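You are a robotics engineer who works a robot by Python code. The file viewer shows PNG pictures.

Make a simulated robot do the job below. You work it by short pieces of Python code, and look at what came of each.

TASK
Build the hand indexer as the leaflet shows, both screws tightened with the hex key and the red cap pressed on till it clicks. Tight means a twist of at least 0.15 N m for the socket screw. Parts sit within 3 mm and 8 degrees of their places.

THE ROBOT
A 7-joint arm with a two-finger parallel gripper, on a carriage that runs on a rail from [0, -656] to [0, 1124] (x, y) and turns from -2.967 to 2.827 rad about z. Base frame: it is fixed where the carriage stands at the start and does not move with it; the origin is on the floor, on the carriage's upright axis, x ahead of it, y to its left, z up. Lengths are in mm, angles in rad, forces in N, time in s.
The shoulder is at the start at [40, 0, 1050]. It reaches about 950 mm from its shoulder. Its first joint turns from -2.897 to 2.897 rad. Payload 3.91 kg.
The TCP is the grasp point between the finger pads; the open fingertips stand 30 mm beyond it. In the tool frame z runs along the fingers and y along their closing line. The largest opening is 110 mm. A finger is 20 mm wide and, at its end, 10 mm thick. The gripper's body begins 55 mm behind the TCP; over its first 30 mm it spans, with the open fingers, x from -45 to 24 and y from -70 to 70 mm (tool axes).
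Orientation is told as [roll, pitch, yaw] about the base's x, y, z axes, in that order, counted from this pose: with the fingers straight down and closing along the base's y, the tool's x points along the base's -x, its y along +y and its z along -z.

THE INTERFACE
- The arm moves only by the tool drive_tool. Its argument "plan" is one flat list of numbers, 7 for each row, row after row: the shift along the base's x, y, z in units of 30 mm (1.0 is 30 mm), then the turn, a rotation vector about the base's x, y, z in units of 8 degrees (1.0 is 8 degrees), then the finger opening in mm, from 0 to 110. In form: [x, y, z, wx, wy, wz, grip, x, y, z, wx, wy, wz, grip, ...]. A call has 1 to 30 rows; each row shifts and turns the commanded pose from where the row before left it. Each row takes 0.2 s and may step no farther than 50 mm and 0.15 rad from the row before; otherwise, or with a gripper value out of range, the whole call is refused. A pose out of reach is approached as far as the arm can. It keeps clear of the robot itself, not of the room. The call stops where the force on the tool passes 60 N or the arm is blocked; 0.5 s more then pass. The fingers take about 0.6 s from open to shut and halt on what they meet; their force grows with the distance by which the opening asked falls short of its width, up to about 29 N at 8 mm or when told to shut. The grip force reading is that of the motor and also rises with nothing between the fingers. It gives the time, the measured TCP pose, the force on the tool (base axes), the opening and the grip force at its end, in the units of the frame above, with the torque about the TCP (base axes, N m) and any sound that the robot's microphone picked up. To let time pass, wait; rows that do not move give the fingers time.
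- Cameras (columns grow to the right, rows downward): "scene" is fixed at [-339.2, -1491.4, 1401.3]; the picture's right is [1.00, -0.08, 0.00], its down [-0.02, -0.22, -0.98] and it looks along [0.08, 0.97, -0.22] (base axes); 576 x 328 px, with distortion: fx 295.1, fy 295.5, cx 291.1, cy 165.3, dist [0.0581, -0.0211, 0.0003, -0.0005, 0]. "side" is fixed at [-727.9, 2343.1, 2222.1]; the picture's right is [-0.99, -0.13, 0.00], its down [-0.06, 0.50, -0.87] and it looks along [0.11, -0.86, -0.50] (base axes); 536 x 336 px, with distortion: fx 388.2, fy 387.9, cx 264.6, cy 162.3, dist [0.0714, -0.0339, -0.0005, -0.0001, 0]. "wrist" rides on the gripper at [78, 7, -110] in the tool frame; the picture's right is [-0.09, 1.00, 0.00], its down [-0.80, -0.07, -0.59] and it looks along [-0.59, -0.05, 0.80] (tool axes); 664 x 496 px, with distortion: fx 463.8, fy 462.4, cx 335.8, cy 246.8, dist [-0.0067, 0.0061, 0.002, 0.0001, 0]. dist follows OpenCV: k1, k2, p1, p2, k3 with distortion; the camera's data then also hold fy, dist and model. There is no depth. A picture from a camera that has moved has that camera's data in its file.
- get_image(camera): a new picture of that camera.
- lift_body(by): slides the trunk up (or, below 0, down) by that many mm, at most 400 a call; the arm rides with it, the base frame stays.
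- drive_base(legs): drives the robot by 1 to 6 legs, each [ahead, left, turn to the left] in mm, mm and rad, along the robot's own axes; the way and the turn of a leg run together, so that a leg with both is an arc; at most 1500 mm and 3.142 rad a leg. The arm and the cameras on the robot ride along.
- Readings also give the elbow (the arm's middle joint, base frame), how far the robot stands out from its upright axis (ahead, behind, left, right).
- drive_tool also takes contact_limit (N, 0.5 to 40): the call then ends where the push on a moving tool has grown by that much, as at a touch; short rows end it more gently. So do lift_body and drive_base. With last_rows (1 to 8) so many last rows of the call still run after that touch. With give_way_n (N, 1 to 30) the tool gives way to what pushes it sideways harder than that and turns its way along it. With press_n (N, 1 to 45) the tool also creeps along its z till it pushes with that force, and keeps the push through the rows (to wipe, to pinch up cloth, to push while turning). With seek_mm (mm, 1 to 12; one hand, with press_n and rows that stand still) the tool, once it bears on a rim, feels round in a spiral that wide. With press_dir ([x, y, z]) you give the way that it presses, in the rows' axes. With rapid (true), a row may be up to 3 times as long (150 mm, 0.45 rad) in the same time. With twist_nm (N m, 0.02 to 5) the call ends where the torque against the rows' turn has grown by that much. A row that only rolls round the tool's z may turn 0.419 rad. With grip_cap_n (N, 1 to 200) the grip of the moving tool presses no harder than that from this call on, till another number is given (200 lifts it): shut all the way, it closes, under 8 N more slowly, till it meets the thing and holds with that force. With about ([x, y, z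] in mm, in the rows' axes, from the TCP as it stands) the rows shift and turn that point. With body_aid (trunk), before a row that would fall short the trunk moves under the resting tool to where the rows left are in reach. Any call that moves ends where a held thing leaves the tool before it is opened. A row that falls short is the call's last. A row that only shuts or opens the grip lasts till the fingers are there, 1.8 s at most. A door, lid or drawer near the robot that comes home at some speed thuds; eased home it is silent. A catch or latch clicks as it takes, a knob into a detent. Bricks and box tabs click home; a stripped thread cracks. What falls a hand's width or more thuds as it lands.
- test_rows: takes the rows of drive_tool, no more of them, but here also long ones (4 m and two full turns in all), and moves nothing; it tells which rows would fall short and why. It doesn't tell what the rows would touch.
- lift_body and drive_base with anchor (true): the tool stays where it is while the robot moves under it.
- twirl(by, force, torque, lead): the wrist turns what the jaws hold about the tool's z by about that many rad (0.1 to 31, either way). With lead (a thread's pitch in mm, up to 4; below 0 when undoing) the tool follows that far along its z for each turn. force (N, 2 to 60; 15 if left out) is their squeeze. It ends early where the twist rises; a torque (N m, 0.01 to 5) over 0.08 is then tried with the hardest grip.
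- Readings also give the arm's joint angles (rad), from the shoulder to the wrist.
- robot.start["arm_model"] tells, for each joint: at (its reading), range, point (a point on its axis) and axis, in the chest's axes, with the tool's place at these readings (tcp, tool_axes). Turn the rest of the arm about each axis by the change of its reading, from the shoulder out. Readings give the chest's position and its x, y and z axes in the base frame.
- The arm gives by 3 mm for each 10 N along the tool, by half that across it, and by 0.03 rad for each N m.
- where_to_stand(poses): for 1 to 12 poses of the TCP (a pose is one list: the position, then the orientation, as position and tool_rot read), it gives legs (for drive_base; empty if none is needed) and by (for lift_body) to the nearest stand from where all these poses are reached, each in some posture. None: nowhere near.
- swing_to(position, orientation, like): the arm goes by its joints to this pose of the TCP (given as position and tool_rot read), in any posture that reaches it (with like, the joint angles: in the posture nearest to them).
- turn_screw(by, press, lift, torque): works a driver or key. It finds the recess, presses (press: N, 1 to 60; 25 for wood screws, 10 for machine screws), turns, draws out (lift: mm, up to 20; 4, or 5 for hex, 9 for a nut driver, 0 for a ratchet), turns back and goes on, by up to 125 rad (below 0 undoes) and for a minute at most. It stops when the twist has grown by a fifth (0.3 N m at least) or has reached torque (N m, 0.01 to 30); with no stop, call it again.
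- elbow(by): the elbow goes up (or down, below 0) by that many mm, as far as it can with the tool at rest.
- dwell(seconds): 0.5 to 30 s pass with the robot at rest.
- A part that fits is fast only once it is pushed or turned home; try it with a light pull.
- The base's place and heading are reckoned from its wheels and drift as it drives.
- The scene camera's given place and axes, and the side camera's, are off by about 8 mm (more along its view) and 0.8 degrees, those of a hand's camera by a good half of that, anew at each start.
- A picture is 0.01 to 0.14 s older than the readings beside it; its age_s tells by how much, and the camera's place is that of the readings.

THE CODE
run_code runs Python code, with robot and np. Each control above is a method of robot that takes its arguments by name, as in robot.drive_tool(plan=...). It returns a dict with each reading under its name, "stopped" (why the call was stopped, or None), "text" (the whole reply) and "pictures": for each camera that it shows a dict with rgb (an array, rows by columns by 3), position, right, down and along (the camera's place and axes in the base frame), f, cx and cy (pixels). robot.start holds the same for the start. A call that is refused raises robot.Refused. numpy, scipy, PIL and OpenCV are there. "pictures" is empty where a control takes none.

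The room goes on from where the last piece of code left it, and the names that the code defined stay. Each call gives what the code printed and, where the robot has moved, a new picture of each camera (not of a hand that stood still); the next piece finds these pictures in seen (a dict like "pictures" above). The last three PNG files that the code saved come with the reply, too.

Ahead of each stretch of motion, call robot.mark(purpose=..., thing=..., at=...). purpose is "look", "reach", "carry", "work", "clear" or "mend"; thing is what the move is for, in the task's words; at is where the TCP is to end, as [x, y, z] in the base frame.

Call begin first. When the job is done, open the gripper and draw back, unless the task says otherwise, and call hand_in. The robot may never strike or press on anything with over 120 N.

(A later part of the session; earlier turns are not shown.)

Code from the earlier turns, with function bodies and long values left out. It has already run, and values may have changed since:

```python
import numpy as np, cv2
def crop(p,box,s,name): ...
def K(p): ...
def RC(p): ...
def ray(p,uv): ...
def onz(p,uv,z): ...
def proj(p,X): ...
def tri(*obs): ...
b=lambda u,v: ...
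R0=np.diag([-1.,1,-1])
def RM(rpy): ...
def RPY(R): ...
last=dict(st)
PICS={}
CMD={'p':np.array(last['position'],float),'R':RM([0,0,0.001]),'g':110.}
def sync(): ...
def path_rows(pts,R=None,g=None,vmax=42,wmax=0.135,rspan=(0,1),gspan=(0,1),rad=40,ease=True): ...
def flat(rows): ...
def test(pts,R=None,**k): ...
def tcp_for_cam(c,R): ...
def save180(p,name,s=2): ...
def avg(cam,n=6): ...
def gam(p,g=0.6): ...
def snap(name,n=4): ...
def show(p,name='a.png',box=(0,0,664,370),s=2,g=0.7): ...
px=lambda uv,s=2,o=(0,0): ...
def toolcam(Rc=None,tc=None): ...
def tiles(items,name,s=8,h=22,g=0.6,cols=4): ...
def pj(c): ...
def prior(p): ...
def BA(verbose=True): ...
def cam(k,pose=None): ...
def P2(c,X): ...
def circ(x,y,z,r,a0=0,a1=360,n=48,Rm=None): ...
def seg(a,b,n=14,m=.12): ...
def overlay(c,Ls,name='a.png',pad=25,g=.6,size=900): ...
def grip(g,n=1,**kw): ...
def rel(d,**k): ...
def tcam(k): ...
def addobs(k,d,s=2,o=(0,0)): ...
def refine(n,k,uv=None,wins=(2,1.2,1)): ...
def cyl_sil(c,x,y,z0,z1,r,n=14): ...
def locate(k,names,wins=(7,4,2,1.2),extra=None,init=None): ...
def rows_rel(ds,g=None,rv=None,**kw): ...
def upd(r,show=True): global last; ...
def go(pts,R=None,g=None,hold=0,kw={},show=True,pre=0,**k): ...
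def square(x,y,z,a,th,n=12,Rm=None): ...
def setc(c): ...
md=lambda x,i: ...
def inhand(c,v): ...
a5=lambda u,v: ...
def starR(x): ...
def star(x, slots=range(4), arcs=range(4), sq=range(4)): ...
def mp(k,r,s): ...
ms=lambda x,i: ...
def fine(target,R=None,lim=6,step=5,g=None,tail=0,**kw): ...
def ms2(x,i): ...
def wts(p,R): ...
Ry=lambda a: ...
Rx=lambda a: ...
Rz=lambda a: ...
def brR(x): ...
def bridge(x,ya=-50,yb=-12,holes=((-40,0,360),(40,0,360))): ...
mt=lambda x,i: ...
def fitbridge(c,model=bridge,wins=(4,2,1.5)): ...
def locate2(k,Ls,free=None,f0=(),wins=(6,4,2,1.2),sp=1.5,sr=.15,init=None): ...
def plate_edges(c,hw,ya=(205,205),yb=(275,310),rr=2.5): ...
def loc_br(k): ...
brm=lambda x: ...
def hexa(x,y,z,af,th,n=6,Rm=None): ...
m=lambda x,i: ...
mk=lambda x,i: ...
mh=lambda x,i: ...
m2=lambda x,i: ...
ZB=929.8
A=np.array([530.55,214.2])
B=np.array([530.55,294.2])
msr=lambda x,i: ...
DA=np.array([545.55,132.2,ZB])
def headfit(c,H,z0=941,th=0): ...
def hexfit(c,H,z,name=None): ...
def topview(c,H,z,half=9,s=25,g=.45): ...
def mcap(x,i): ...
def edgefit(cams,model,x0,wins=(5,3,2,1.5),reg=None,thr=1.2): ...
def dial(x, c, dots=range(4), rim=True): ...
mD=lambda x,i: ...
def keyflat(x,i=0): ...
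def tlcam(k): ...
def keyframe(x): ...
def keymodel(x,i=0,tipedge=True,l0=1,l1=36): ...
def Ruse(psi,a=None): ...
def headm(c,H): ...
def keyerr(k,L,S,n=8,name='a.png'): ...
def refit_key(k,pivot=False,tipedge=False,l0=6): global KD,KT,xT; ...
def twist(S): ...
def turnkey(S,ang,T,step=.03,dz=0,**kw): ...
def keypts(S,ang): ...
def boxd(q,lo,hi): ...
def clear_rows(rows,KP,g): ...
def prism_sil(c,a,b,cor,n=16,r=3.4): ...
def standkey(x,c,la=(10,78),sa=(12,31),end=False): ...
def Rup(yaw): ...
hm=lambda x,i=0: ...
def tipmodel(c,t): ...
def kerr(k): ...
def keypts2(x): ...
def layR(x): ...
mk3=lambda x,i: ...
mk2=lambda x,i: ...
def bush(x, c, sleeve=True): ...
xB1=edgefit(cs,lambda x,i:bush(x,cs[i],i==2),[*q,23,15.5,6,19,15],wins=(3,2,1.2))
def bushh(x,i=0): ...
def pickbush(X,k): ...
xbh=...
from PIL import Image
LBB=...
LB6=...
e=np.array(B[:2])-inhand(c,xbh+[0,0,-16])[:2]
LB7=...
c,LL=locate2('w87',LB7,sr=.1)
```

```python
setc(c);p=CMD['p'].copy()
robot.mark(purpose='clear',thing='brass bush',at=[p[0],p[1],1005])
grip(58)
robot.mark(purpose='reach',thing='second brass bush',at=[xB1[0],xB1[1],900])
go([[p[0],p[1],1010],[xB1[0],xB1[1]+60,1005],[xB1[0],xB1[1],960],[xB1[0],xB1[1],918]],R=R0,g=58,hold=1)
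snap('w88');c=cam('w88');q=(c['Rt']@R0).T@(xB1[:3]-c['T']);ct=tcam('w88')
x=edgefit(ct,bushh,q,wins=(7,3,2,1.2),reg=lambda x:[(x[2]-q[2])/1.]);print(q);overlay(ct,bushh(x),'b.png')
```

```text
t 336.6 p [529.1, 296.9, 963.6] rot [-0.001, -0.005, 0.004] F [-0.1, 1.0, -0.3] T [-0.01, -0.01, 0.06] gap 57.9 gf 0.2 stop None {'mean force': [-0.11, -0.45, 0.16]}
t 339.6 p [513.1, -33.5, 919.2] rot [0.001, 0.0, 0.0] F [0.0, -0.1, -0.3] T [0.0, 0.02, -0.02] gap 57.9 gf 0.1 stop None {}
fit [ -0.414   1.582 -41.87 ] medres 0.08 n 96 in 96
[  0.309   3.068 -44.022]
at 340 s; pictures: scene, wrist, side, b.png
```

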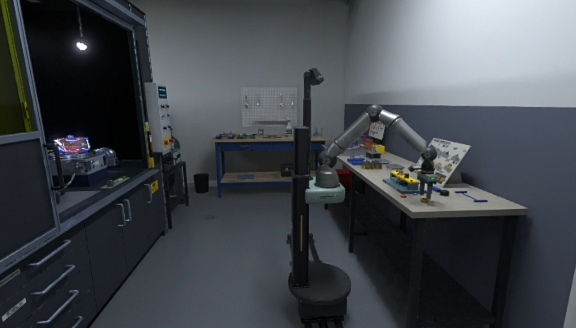

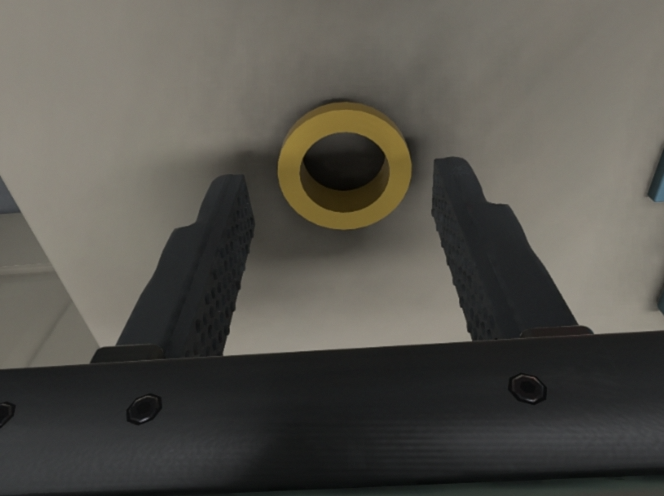

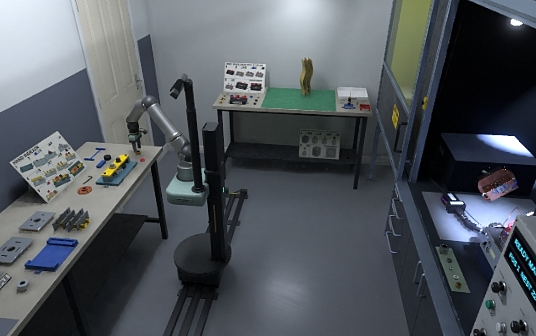

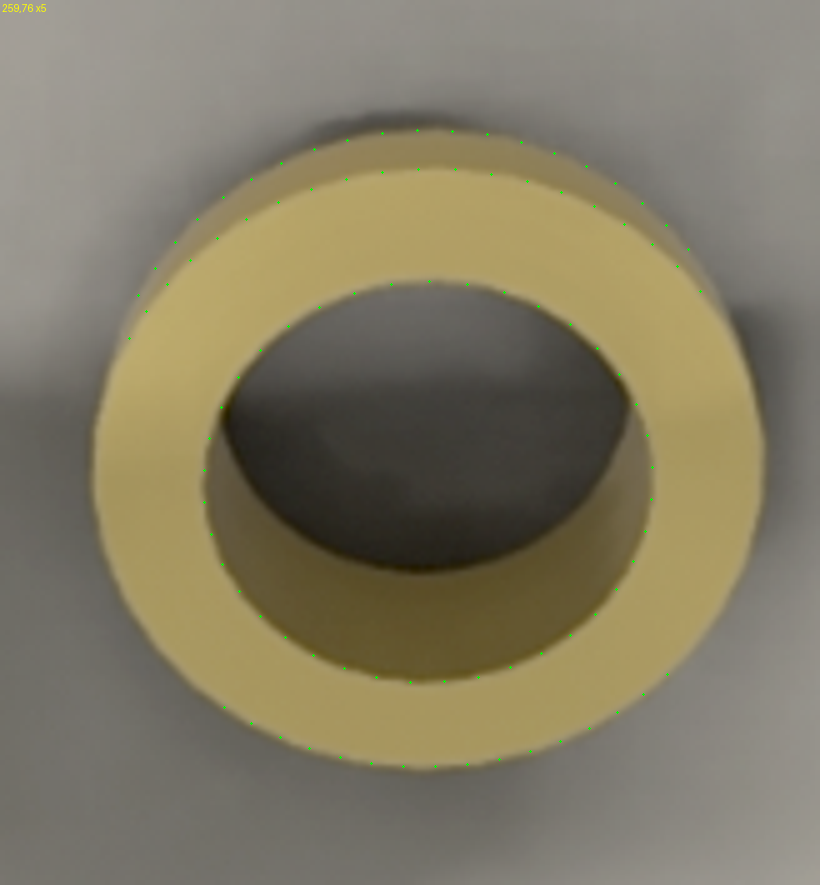

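```python
setc(c)
fine(CMD['p']+[x[0]*.7,x[1]*.6,x[2]+24.2],lim=4);grip(0)
snap('w89');ct=tcam('w89');xbh=edgefit(ct,bushh,[0,0,-24.5],wins=(7,3,2,1.2),reg=lambda x:[(x[2]+24.5)/1.5]);overlay(ct,bushh(xbh),'b.png')
if last['finger_gap']>42 and abs(xbh[2]+24.5)<2:
    sync();p=CMD['p'].copy();tg=np.array([A[0]-xbh[0],A[1]-xbh[1],1000.5])
    robot.mark(purpose='carry',thing='second brass bush',at=[tg[0],tg[1],962])
    go([[p[0],p[1],950],[p[0]+5,p[1]+70,1015],[tg[0],tg[1],1018],tg],R=R0,hold=1)
    snap('w90')
    LAA=[seg([502.55,123,ZB],[502.55,340,ZB],60,0),seg([558.55,123,ZB],[558.55,160,ZB],14,0),seg([558.55,315,ZB],[558.55,370,ZB],16,0),seg([506,119.5,ZB],[555,119.5,ZB],20,0),circ(*A,ZB,19.2,110,250,24),circ(*DA,3.3,n=16) if len(DA)==3 else circ(*DA,ZB,3.3,n=16)]
    c,LL=locate2('w90',LAA,sr=.1);overlay(c,LL,'a.png');print(inhand(c,xbh+[0,0,-16]))
```

```text
t 340.7 p [513.5, -30.5, 901.8] rot [0.001, 0.0, 0.0] F [-0.3, 0.3, 0.4] T [0.03, -0.02, 0.01] gap 57.9 gf 0.1 stop None {}
t 341.7 p [513.8, -30.5, 902.1] rot [0.001, 0.0, 0.0] F [0.2, 0.6, 0.0] T [0.01, 0.0, 0.0] gap 44.9 gf 28.9 stop None {'mean force': [0.04, -0.27, 0.33]}
fit [ -1.392  -0.003 -25.361] medres 0.09 n 94 in 94
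t 344.1 p [531.2, 215.4, 997.8] rot [0.001, 0.0, 0.0] F [-0.4, -0.1, -1.2] T [0.01, 0.03, -0.01] gap 44.9 gf 29.0 stop None {}
fit [-0.218  0.813 -0.422 -0.014  0.007  0.067] medres 0.17 n 139 in 138
w90 T [531.25  216.03  996.769] rpy [0.0015, -0.0006, 0.0006]
[529.881 216.088 955.407]
at 344 s; pictures: scene, wrist, side, b.png, a.png
```

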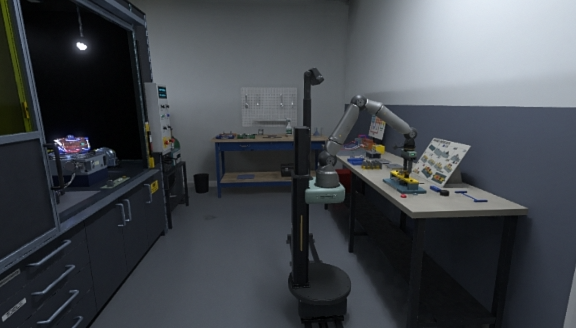

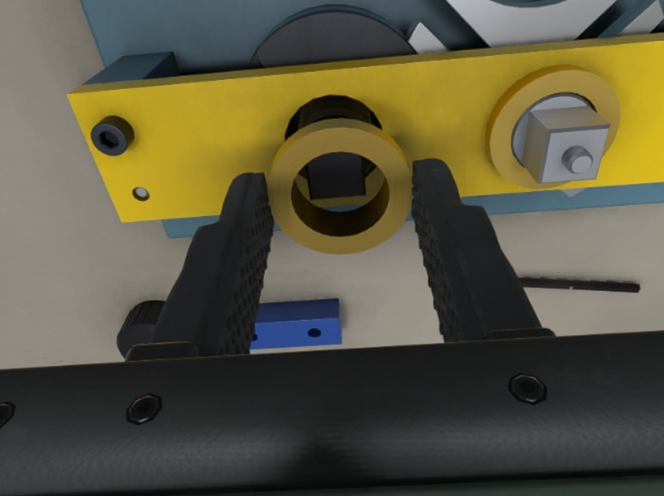

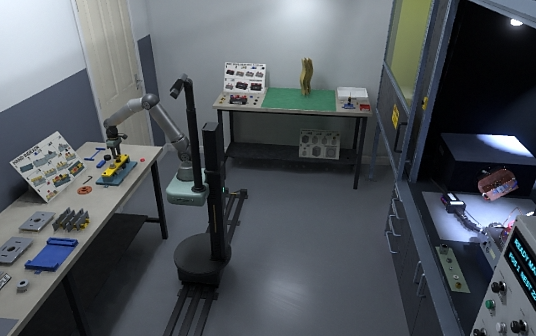

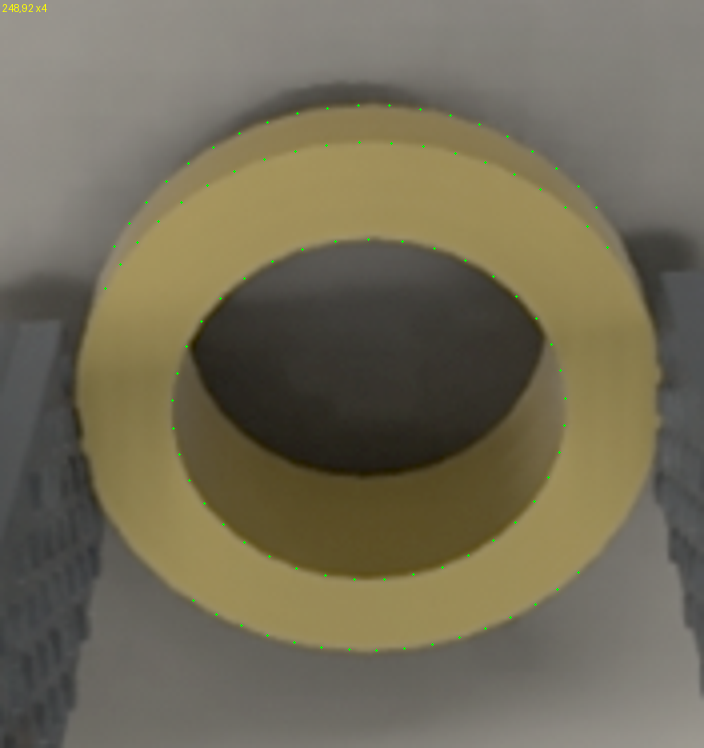

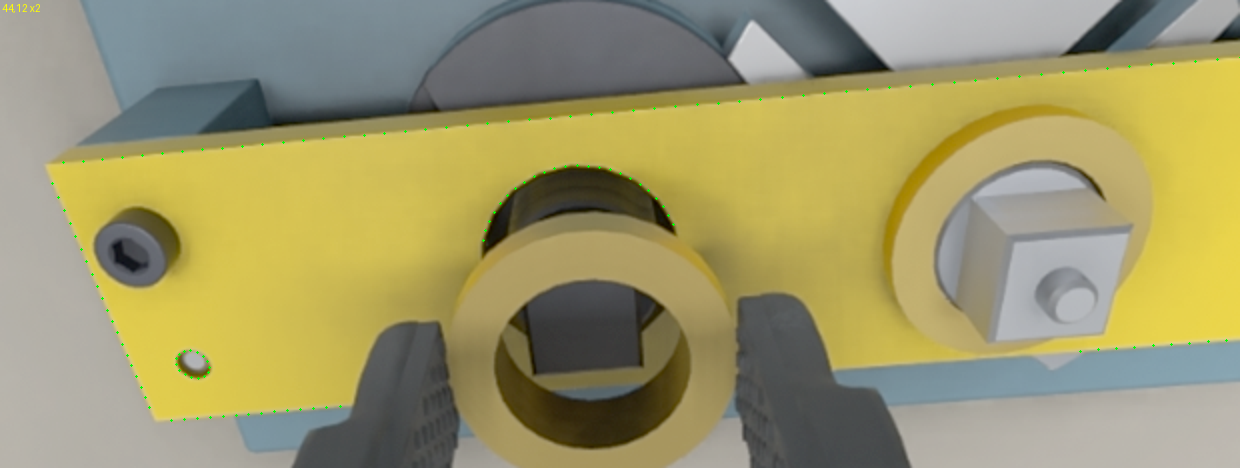

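```python
setc(c);e=np.array(A[:2])-inhand(c,xbh+[0,0,-16])[:2]
rows_rel([[e[0]*.4,e[1]*.45,0],[e[0]*.3,e[1]*.35,-.3],[0,0,-2]]+[[0,0,-4.3]]*3,contact_limit=4)
snap('w91')
LA6=[seg([502.55,123,ZB],[502.55,335,ZB],60,0),seg([558.55,123,ZB],[558.55,160,ZB],14,0),seg([558.55,325,ZB],[558.55,350,ZB],10,0),seg([506,119.5,ZB],[555,119.5,ZB],20,0),circ(*A,ZB,19.2,140,220,14),LAA[-1]]
c,LL=locate2('w91',LA6,sr=.1);overlay(c,LL,'a.png');print(inhand(c,xbh+[0,0,-16]))
```

```text
t 345.8 p [531.9, 213.3, 984.0] rot [0.001, 0.0, 0.0] F [-0.3, 0.2, -1.9] T [-0.03, -0.07, -0.01] gap 45.2 gf 29.7 stop None {}
fit [-0.211  0.458 -0.704 -0.001 -0.002  0.106] medres 0.17 n 122 in 117
w91 T [531.653 213.635 983.04 ] rpy [0.0013, -0.0007, 0.0002]
[530.288 213.687 941.677]
at 346 s; pictures: scene, wrist, side, a.png
```

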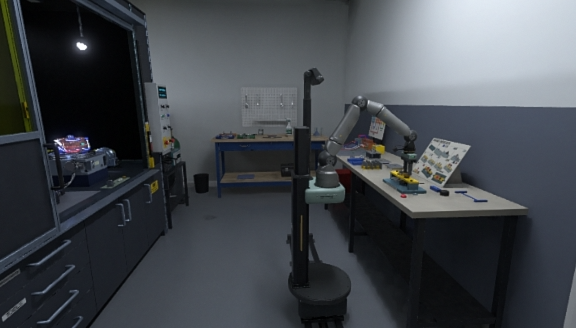

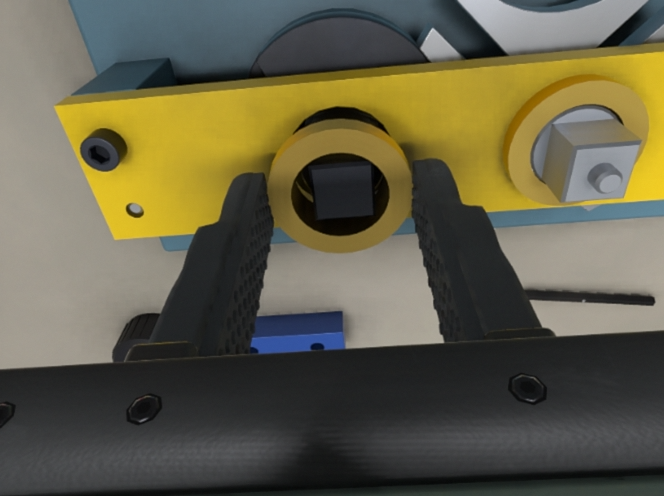

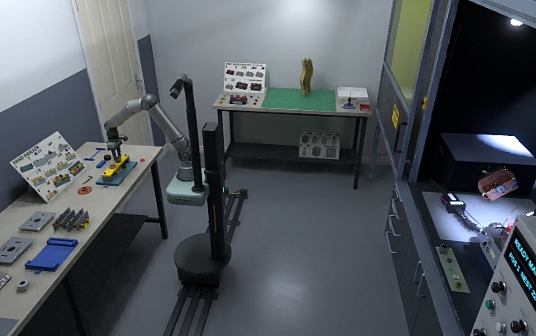

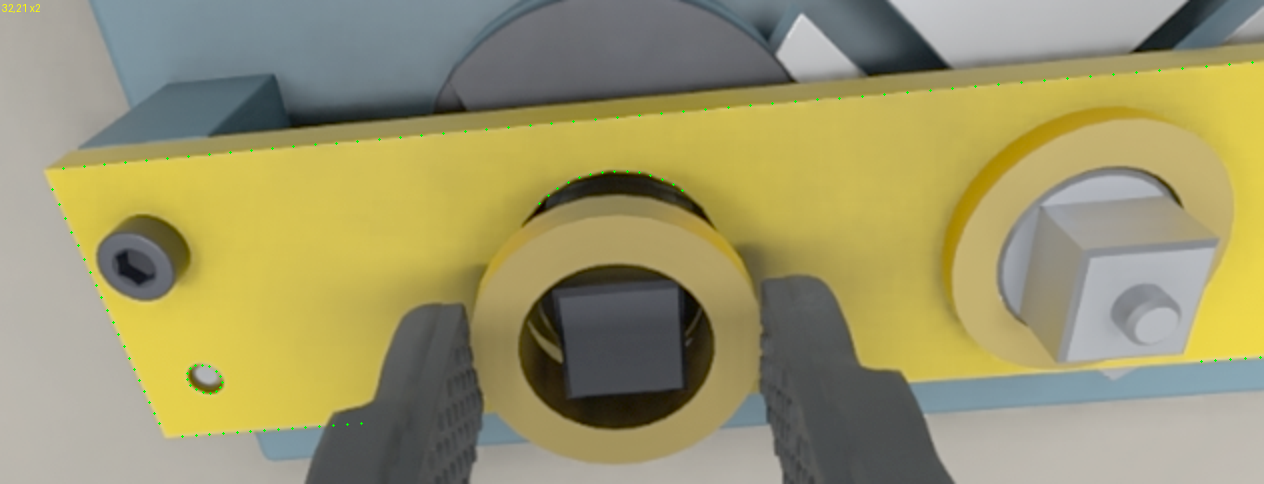

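```python
setc(c);e=np.array(A[:2])-inhand(c,xbh+[0,0,-16])[:2]
rows_rel([[e[0],e[1],-1.5],[0,0,-2.5]]+[[0,0,-3]]*6,contact_limit=5)
snap('w92')
LA7=[seg([502.55,123,ZB],[502.55,325,ZB],60,0),seg([558.55,123,ZB],[558.55,160,ZB],14,0),seg([506,119.5,ZB],[555,119.5,ZB],20,0),LAA[-1]]
c,LL=locate2('w92',LA7,sr=.1);overlay(c,LL,'a.png')
ct=tcam('w92');x=edgefit(ct,lambda x,i=0:[bushh(x)[j] for j in (1,3)]+[circ(*x,15.36,100,260,20)],xbh,wins=(3,2,1.2),reg=lambda x:[(x[2]-xbh[2])/1.]);print(inhand(c,x))
```

```text
t 348.2 p [531.5, 214.0, 963.8] rot [0.003, 0.0, 0.0] F [-0.1, 0.0, -0.2] T [0.05, 0.04, -0.01] gap 45.2 gf 28.5 stop stopped in row 8: the force on the tool changed by as much as was asked; the commanded pose now lies on the row's line, as far along as the tool got {}
fit [-0.038  0.3   -0.892  0.015  0.006 -0.011] medres 0.13 n 104 in 98
w92 T [531.756 214.501 963.259] rpy [0.0027, 0.0006, 0.0003]
fit [ -1.17   -0.016 -25.949] medres 0.26 n 59 in 52
[530.57  214.555 937.311]
at 348 s; pictures: scene, wrist, side, a.png
```

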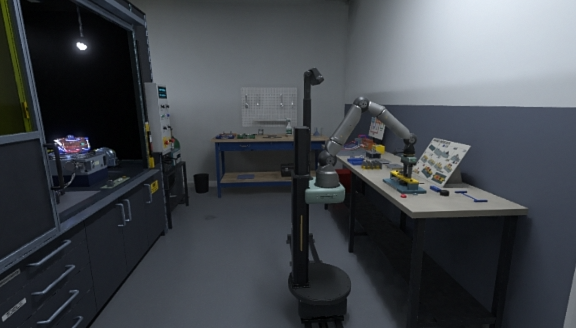

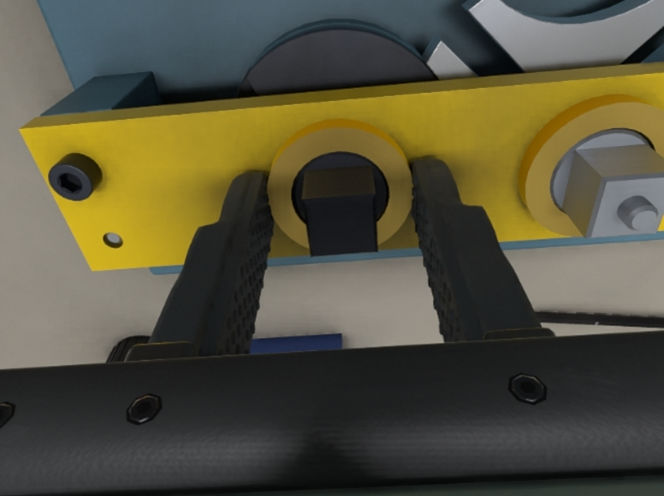

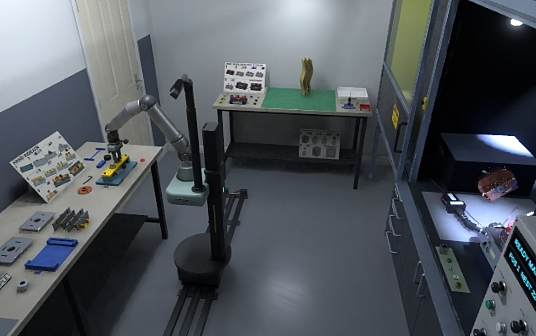

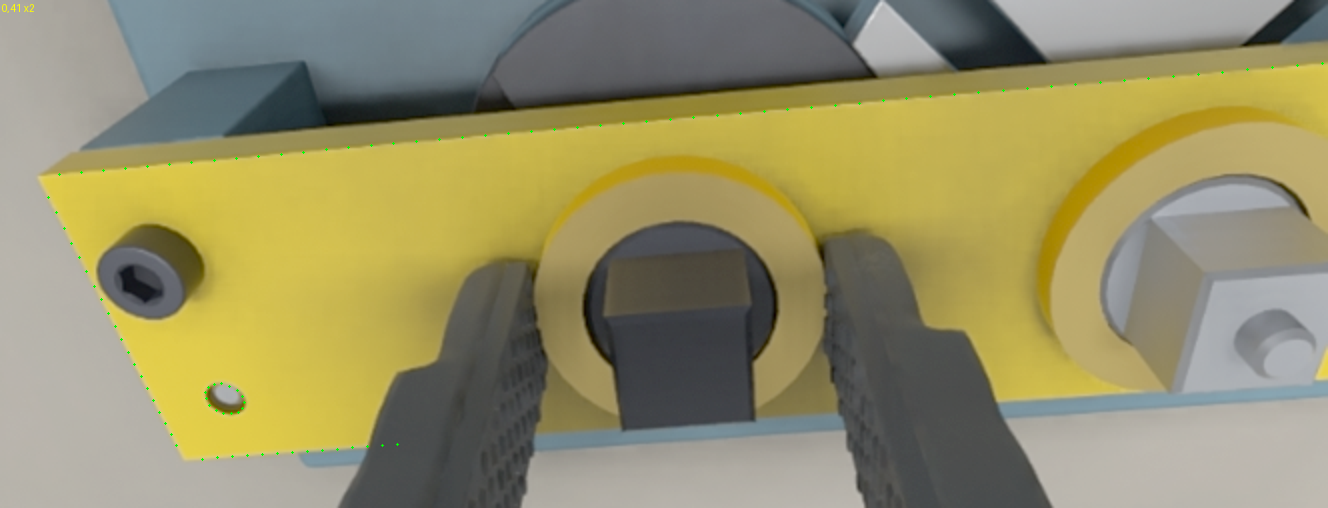

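```python
import os
print(sorted(os.listdir('.')))
K=np.array([690.8,73.9,872])
for k in PICS:
    try:
        c_=cam(k);u=P2(c_,K[None])[0];d=np.linalg.norm(K-c_['position'])
        if 20<u[0]<644 and 20<u[1]<330 and (K-c_['position'])@c_['along']>0: print(k,u.round(),round(d),c_['T'].round(),RPY(c_['Rt']).round(2))
    except Exception as e: pass
print(list(PICS)[:20])
```

```text
['.link', '.mark', '.new', '.shown', 'a.png', 'b.png', 'c.png', 'now.json', 'pics', 'printed.txt']
w0 [610. 212.] 528 [ 501. -178. 1155.] [-0.  0.  0.]
w1 [352. 230.] 465 [ 501.   75. 1154.] [-0. -0.  0.]
w11 [348. 321.] 217 [617. 104. 923.] [ 0.    0.   -0.35]
w17 [162. 324.] 366 [ 529.  216. 1010.] [0.   0.   0.01]
w18 [165. 325.] 361 [ 533.  211. 1007.] [0.   0.   0.01]
w18b [162. 328.] 362 [ 531.  214. 1006.] [0.   0.   0.01]
w24 [380. 265.] 325 [ 561.   55. 1023.] [ 0. -0. -0.]
w31 [162. 175.] 193 [688. 143. 932.] [-0.  0. -0.]
w32 [142. 199.] 174 [690. 142. 910.] [-0.  0. -0.]
w37 [594. 311.] 303 [518. 132. 961.] [ 0.    0.01 -1.16]
w38 [626. 288.] 299 [518. 132. 961.] [ 0.    0.01 -1.28]
w39 [ 44. 182.] 210 [690. 187. 928.] [-0. -0.  0.]
w55 [430. 163.] 507 [ 535.  400. 1010.] [-0.   -0.78 -1.36]
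w56 [427. 165.] 506 [ 538.  401. 1007.] [-0.   -0.78 -1.36]
w57 [428. 166.] 505 [ 537.  400. 1006.] [-0.01 -0.78 -1.36]
w58 [428. 168.] 505 [ 537.  400. 1005.] [-0.   -0.78 -1.36]
w59 [428. 167.] 504 [ 538.  400. 1005.] [-0.01 -0.78 -1.36]
w60 [427. 167.] 506 [ 538.  401. 1006.] [-0.01 -0.78 -1.36]
w60b [428. 168.] 505 [ 537.  401. 1004.] [-0.   -0.78 -1.36]
w61 [428. 173.] 504 [ 537.  402. 1000.] [-0.01 -0.78 -1.36]
w62 [506. 156.] 495 [ 543.  402. 1000.] [-0.   -0.78 -1.6 ]
w63 [625. 125.] 476 [ 551.  401. 1000.] [ 0.   -0.78 -1.9 ]
w64 [627. 125.] 475 [ 551.  400. 1000.] [-0.   -0.78 -1.9 ]
w70 [ 34. 329.] 469 [ 550.  374. 1041.] [-0.01  0.   -0.16]
w71 [291. 298.] 372 [ 519.  134. 1041.] [-0.01 -0.01 -0.04]
w72 [291. 298.] 367 [ 522.  134. 1038.] [-0.01 -0.01 -0.04]
w73 [292. 298.] 366 [ 523.  133. 1037.] [-0.01 -0.01 -0.04]
w74 [292. 299.] 364 [ 524.  132. 1035.] [-0.01 -0.01 -0.04]
w75 [291. 304.] 361 [ 523.  132. 1030.] [-0.01 -0.01 -0.04]
w76 [362. 306.] 362 [ 523.  131. 1030.] [-0.01 -0.01 -0.34]
w77 [352. 319.] 357 [ 528.  130. 1030.] [-0.01  0.05 -0.3 ]
w83 [578. 265.] 212 [640. -19. 918.] [ 0.   -0.01  0.01]
['w0', 'w1', 'w2', 'l1', 'l2', 'w3', 'w4', 'w5', 'w6', 'w7', 'w8', 'w9', 'w10', 'w11', 'w12', 'w13', 'w14', 'w15', 'w16', 'w17']
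at 348 s; pictures: none, as the robot has not moved
```

```python
ims=[]
for k in ['w31','w32','w83','w11']:
    c_=cam(k);u=P2(c_,K[None])[0];r=int(34*464/np.linalg.norm(K-c_['position'])*1.15)
    a=np.clip(255*(np.clip(c_['rgb'],0,255)/110.)**.7,0,255).astype(np.uint8)
    ims.append(Image.fromarray(a).crop((int(u[0]-r),int(u[1]-r),int(u[0]+r),int(u[1]+r))).resize((600,600),Image.BICUBIC))
W=Image.new('RGB',(1200,1200));[W.paste(im,((i%2)*600,(i//2)*600)) for i,im in enumerate(ims)];W.save('a.png')
for k,n in (('l1','b.png'),('l2','c.png')): Image.fromarray(gam(PICS[k],.8)).resize((1328,992),Image.BICUBIC).save(n)
```

```text
at 348 s; pictures: a.png, b.png, c.png
```

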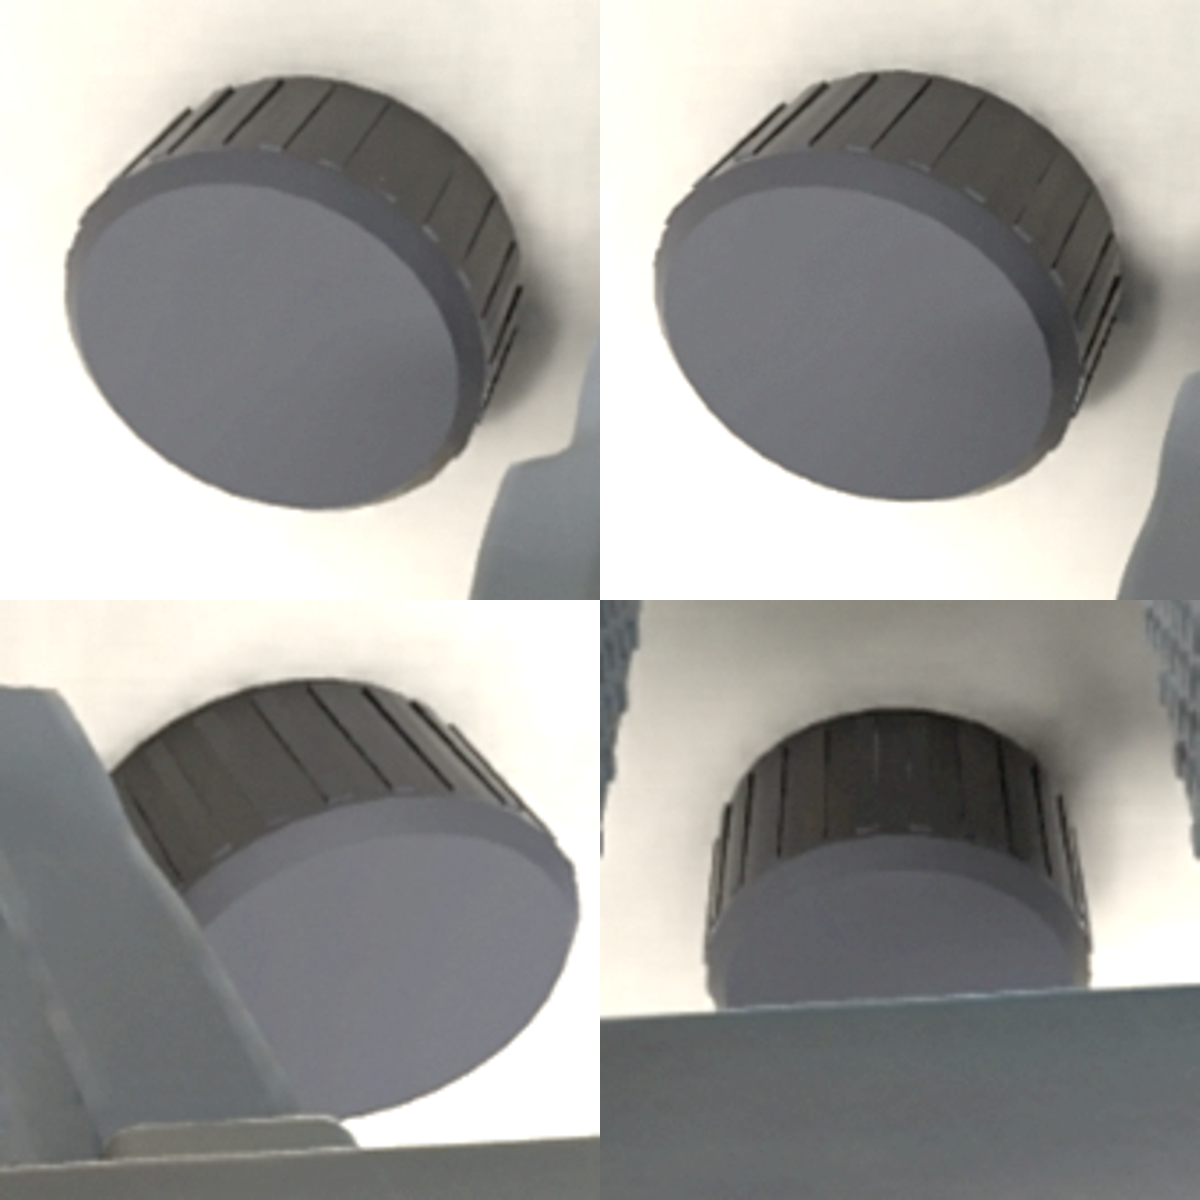

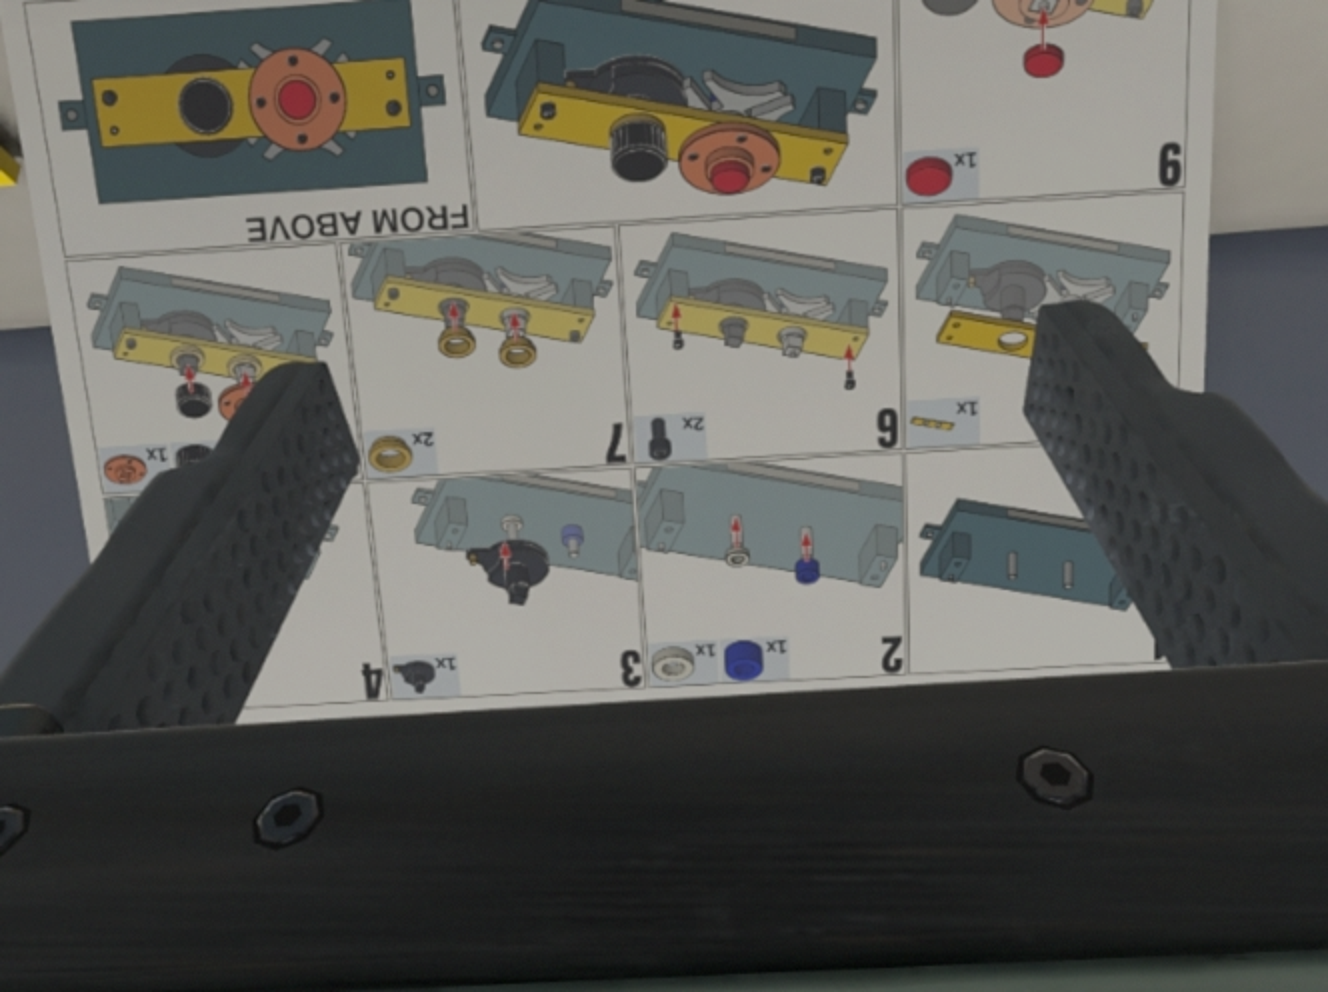

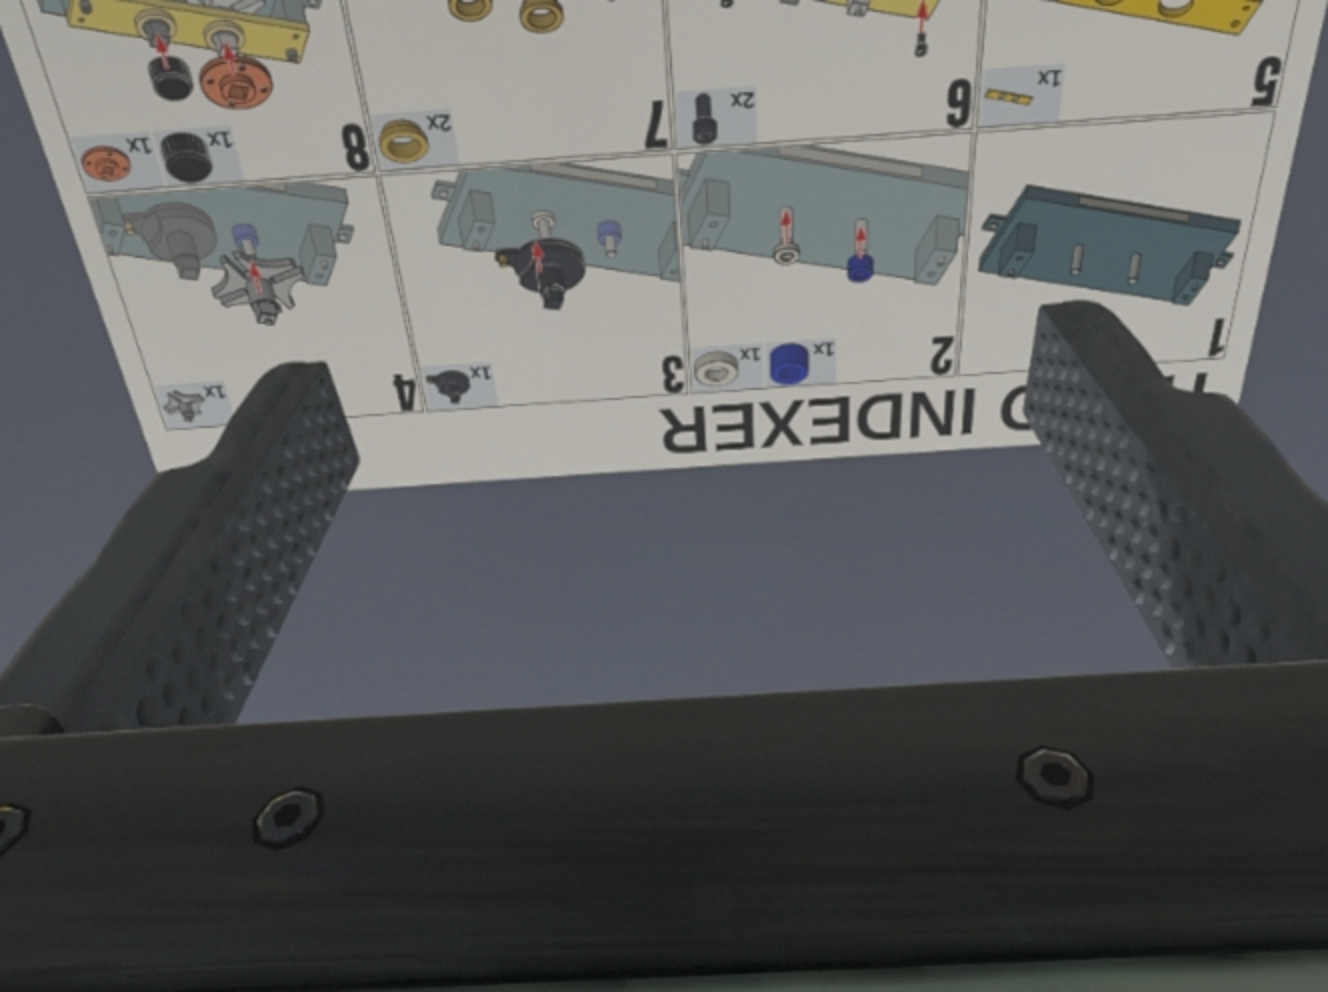

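```python
c=cam('w92');setc(c);p=CMD['p'].copy()
robot.mark(purpose='clear',thing='second brass bush',at=[p[0],p[1],1005])
grip(60)
robot.mark(purpose='reach',thing='black knob',at=[690.8,73.9,898])
go([[p[0],p[1],1008],[660,100,1005],[690.8,73.9,965],[690.8,73.9,925]],R=R0,g=62,hold=1)
snap('w93',n=10);c=cam('w93');q=(c['Rt']@R0).T@(np.array([690.8,73.9,885])-c['T']);ct=tcam('w93');print(q)
a=np.clip(255*(np.clip(ct['rgb'],0,255)/110.)**.7,0,255).astype(np.uint8)
Image.fromarray(a).crop((240,50,450,260)).resize((1050,1050),Image.BICUBIC).save('a.png')
```

```text
t 348.8 p [531.5, 214.0, 963.8] rot [0.003, 0.0, 0.0] F [0.7, 0.3, 0.2] T [-0.06, 0.02, -0.01] gap 59.8 gf 0.2 stop None {'mean force': [-0.05, 0.05, 0.01]}
t 351.1 p [691.1, 75.7, 927.7] rot [-0.003, 0.001, 0.0] F [0.2, 0.7, -0.1] T [0.01, -0.02, 0.0] gap 63.1 gf 0.1 stop None {}
[ -0.064  -1.157 -43.556]
at 351 s; pictures: scene, wrist, side, a.png
```

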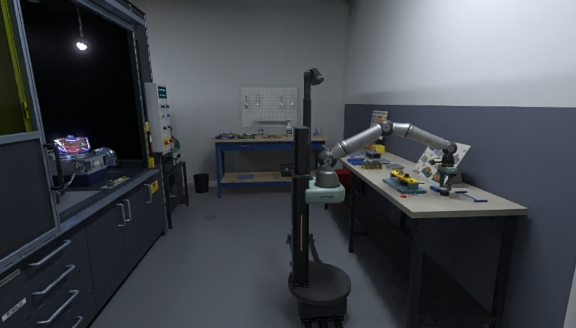

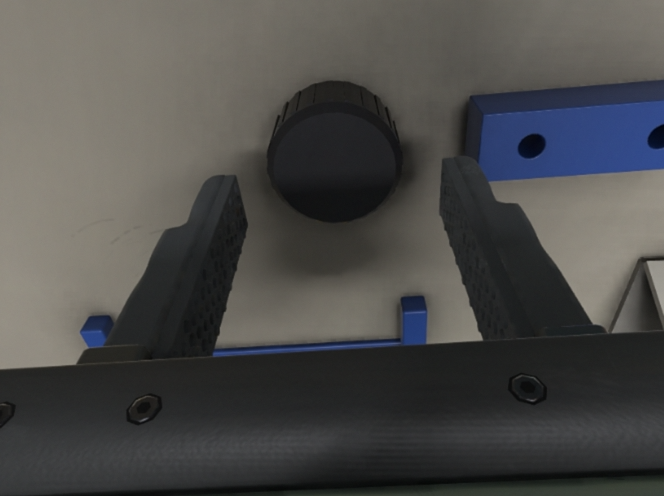

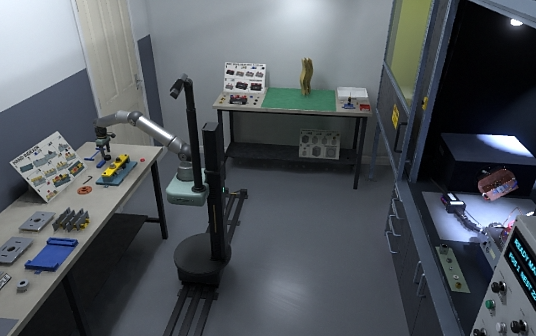

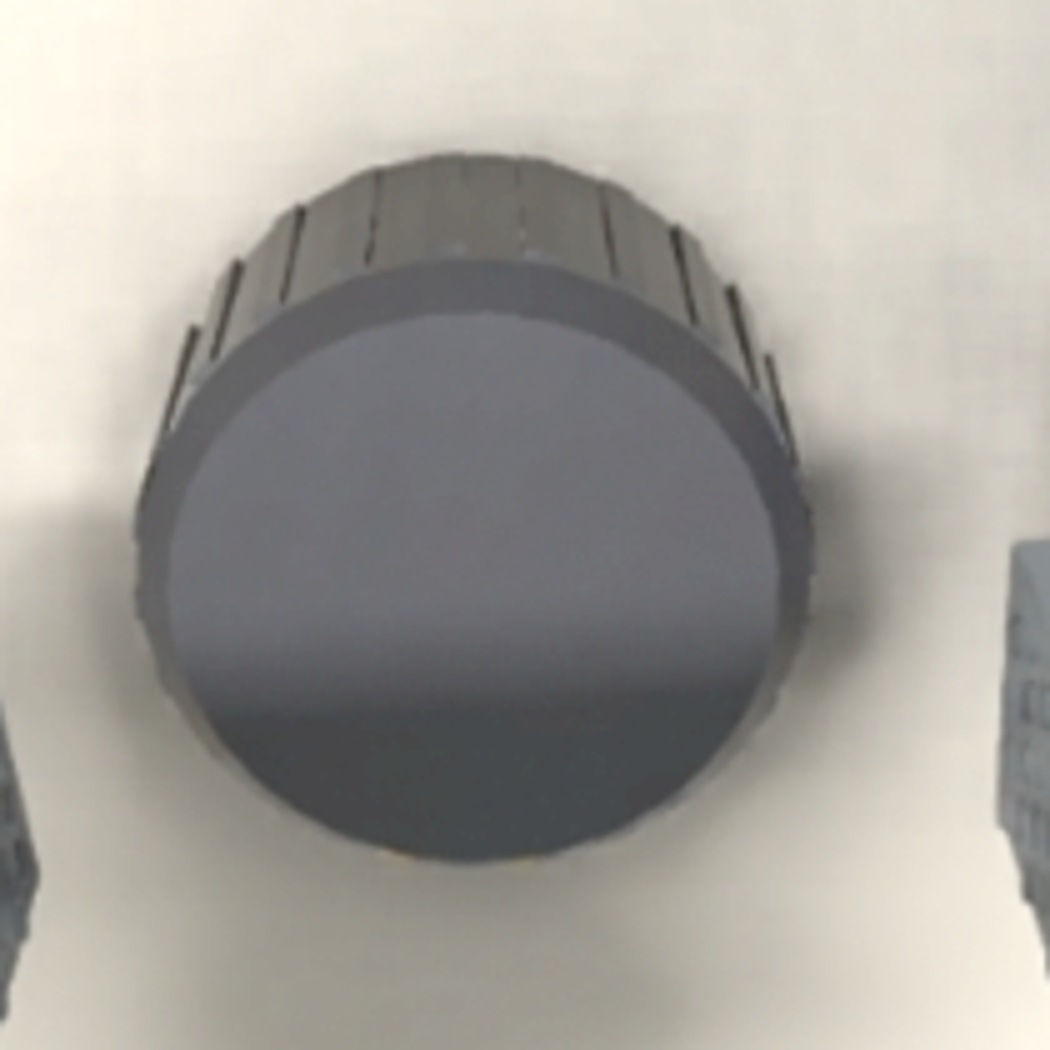

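```python
def knobm(x,a0=180):  # x,y,ztop,rtop,rout,cham,H
    return [circ(x[0],x[1],x[2],x[3],a0-70,a0+70,30),circ(x[0],x[1],x[2],x[3],a0+165,a0+195,10),circ(x[0],x[1],x[2]-x[5],x[4],a0-60,a0+60,30),circ(x[0],x[1],x[2]-x[6],x[4],a0-30,a0+30,14),
            circ(x[0],x[1],x[2],x[3],a0+80,a0+150,16),circ(x[0],x[1],x[2],x[3],a0-150,a0-80,16),circ(x[0],x[1],x[2]-x[5],x[4],a0+110,a0+145,10),circ(x[0],x[1],x[2]-x[5],x[4],a0-145,a0-110,10)]
def br(c_,gain=2.2):
    c_=dict(c_);c_['rgb']=np.clip(c_['rgb']*gain,0,255);return c_
cs=[br(cam(k)) for k in ['w93','w31','w32']]
a0s=[np.degrees(np.arctan2(*(c_['position']-K)[[1,0]])) for c_ in cs]
def km(x,i):
    y=x[:7].copy()
    if i>0: y[:3]+=x[4+3*i:7+3*i]
    return knobm(y,a0s[i])
xK=edgefit(cs,km,[690.8,73.9,887,21,23.5,3,27]+[0]*6,wins=(6,3,2,1.2),reg=lambda x:list(x[7:]/.6)+[(x[2]-x[6]-860)/.5],thr=.8)
overlay(cs[0],km(xK,0),'a.png',g=.8);overlay(cs[2],km(xK,2),'b.png',g=.8)
```

```text
fit [689.733  73.28  885.442  20.972  23.443   3.089  25.806   0.968   0.723
  -0.311   0.558   0.427  -0.966] medres 0.17 n 379 in 341
at 351 s; pictures: a.png, b.png
```

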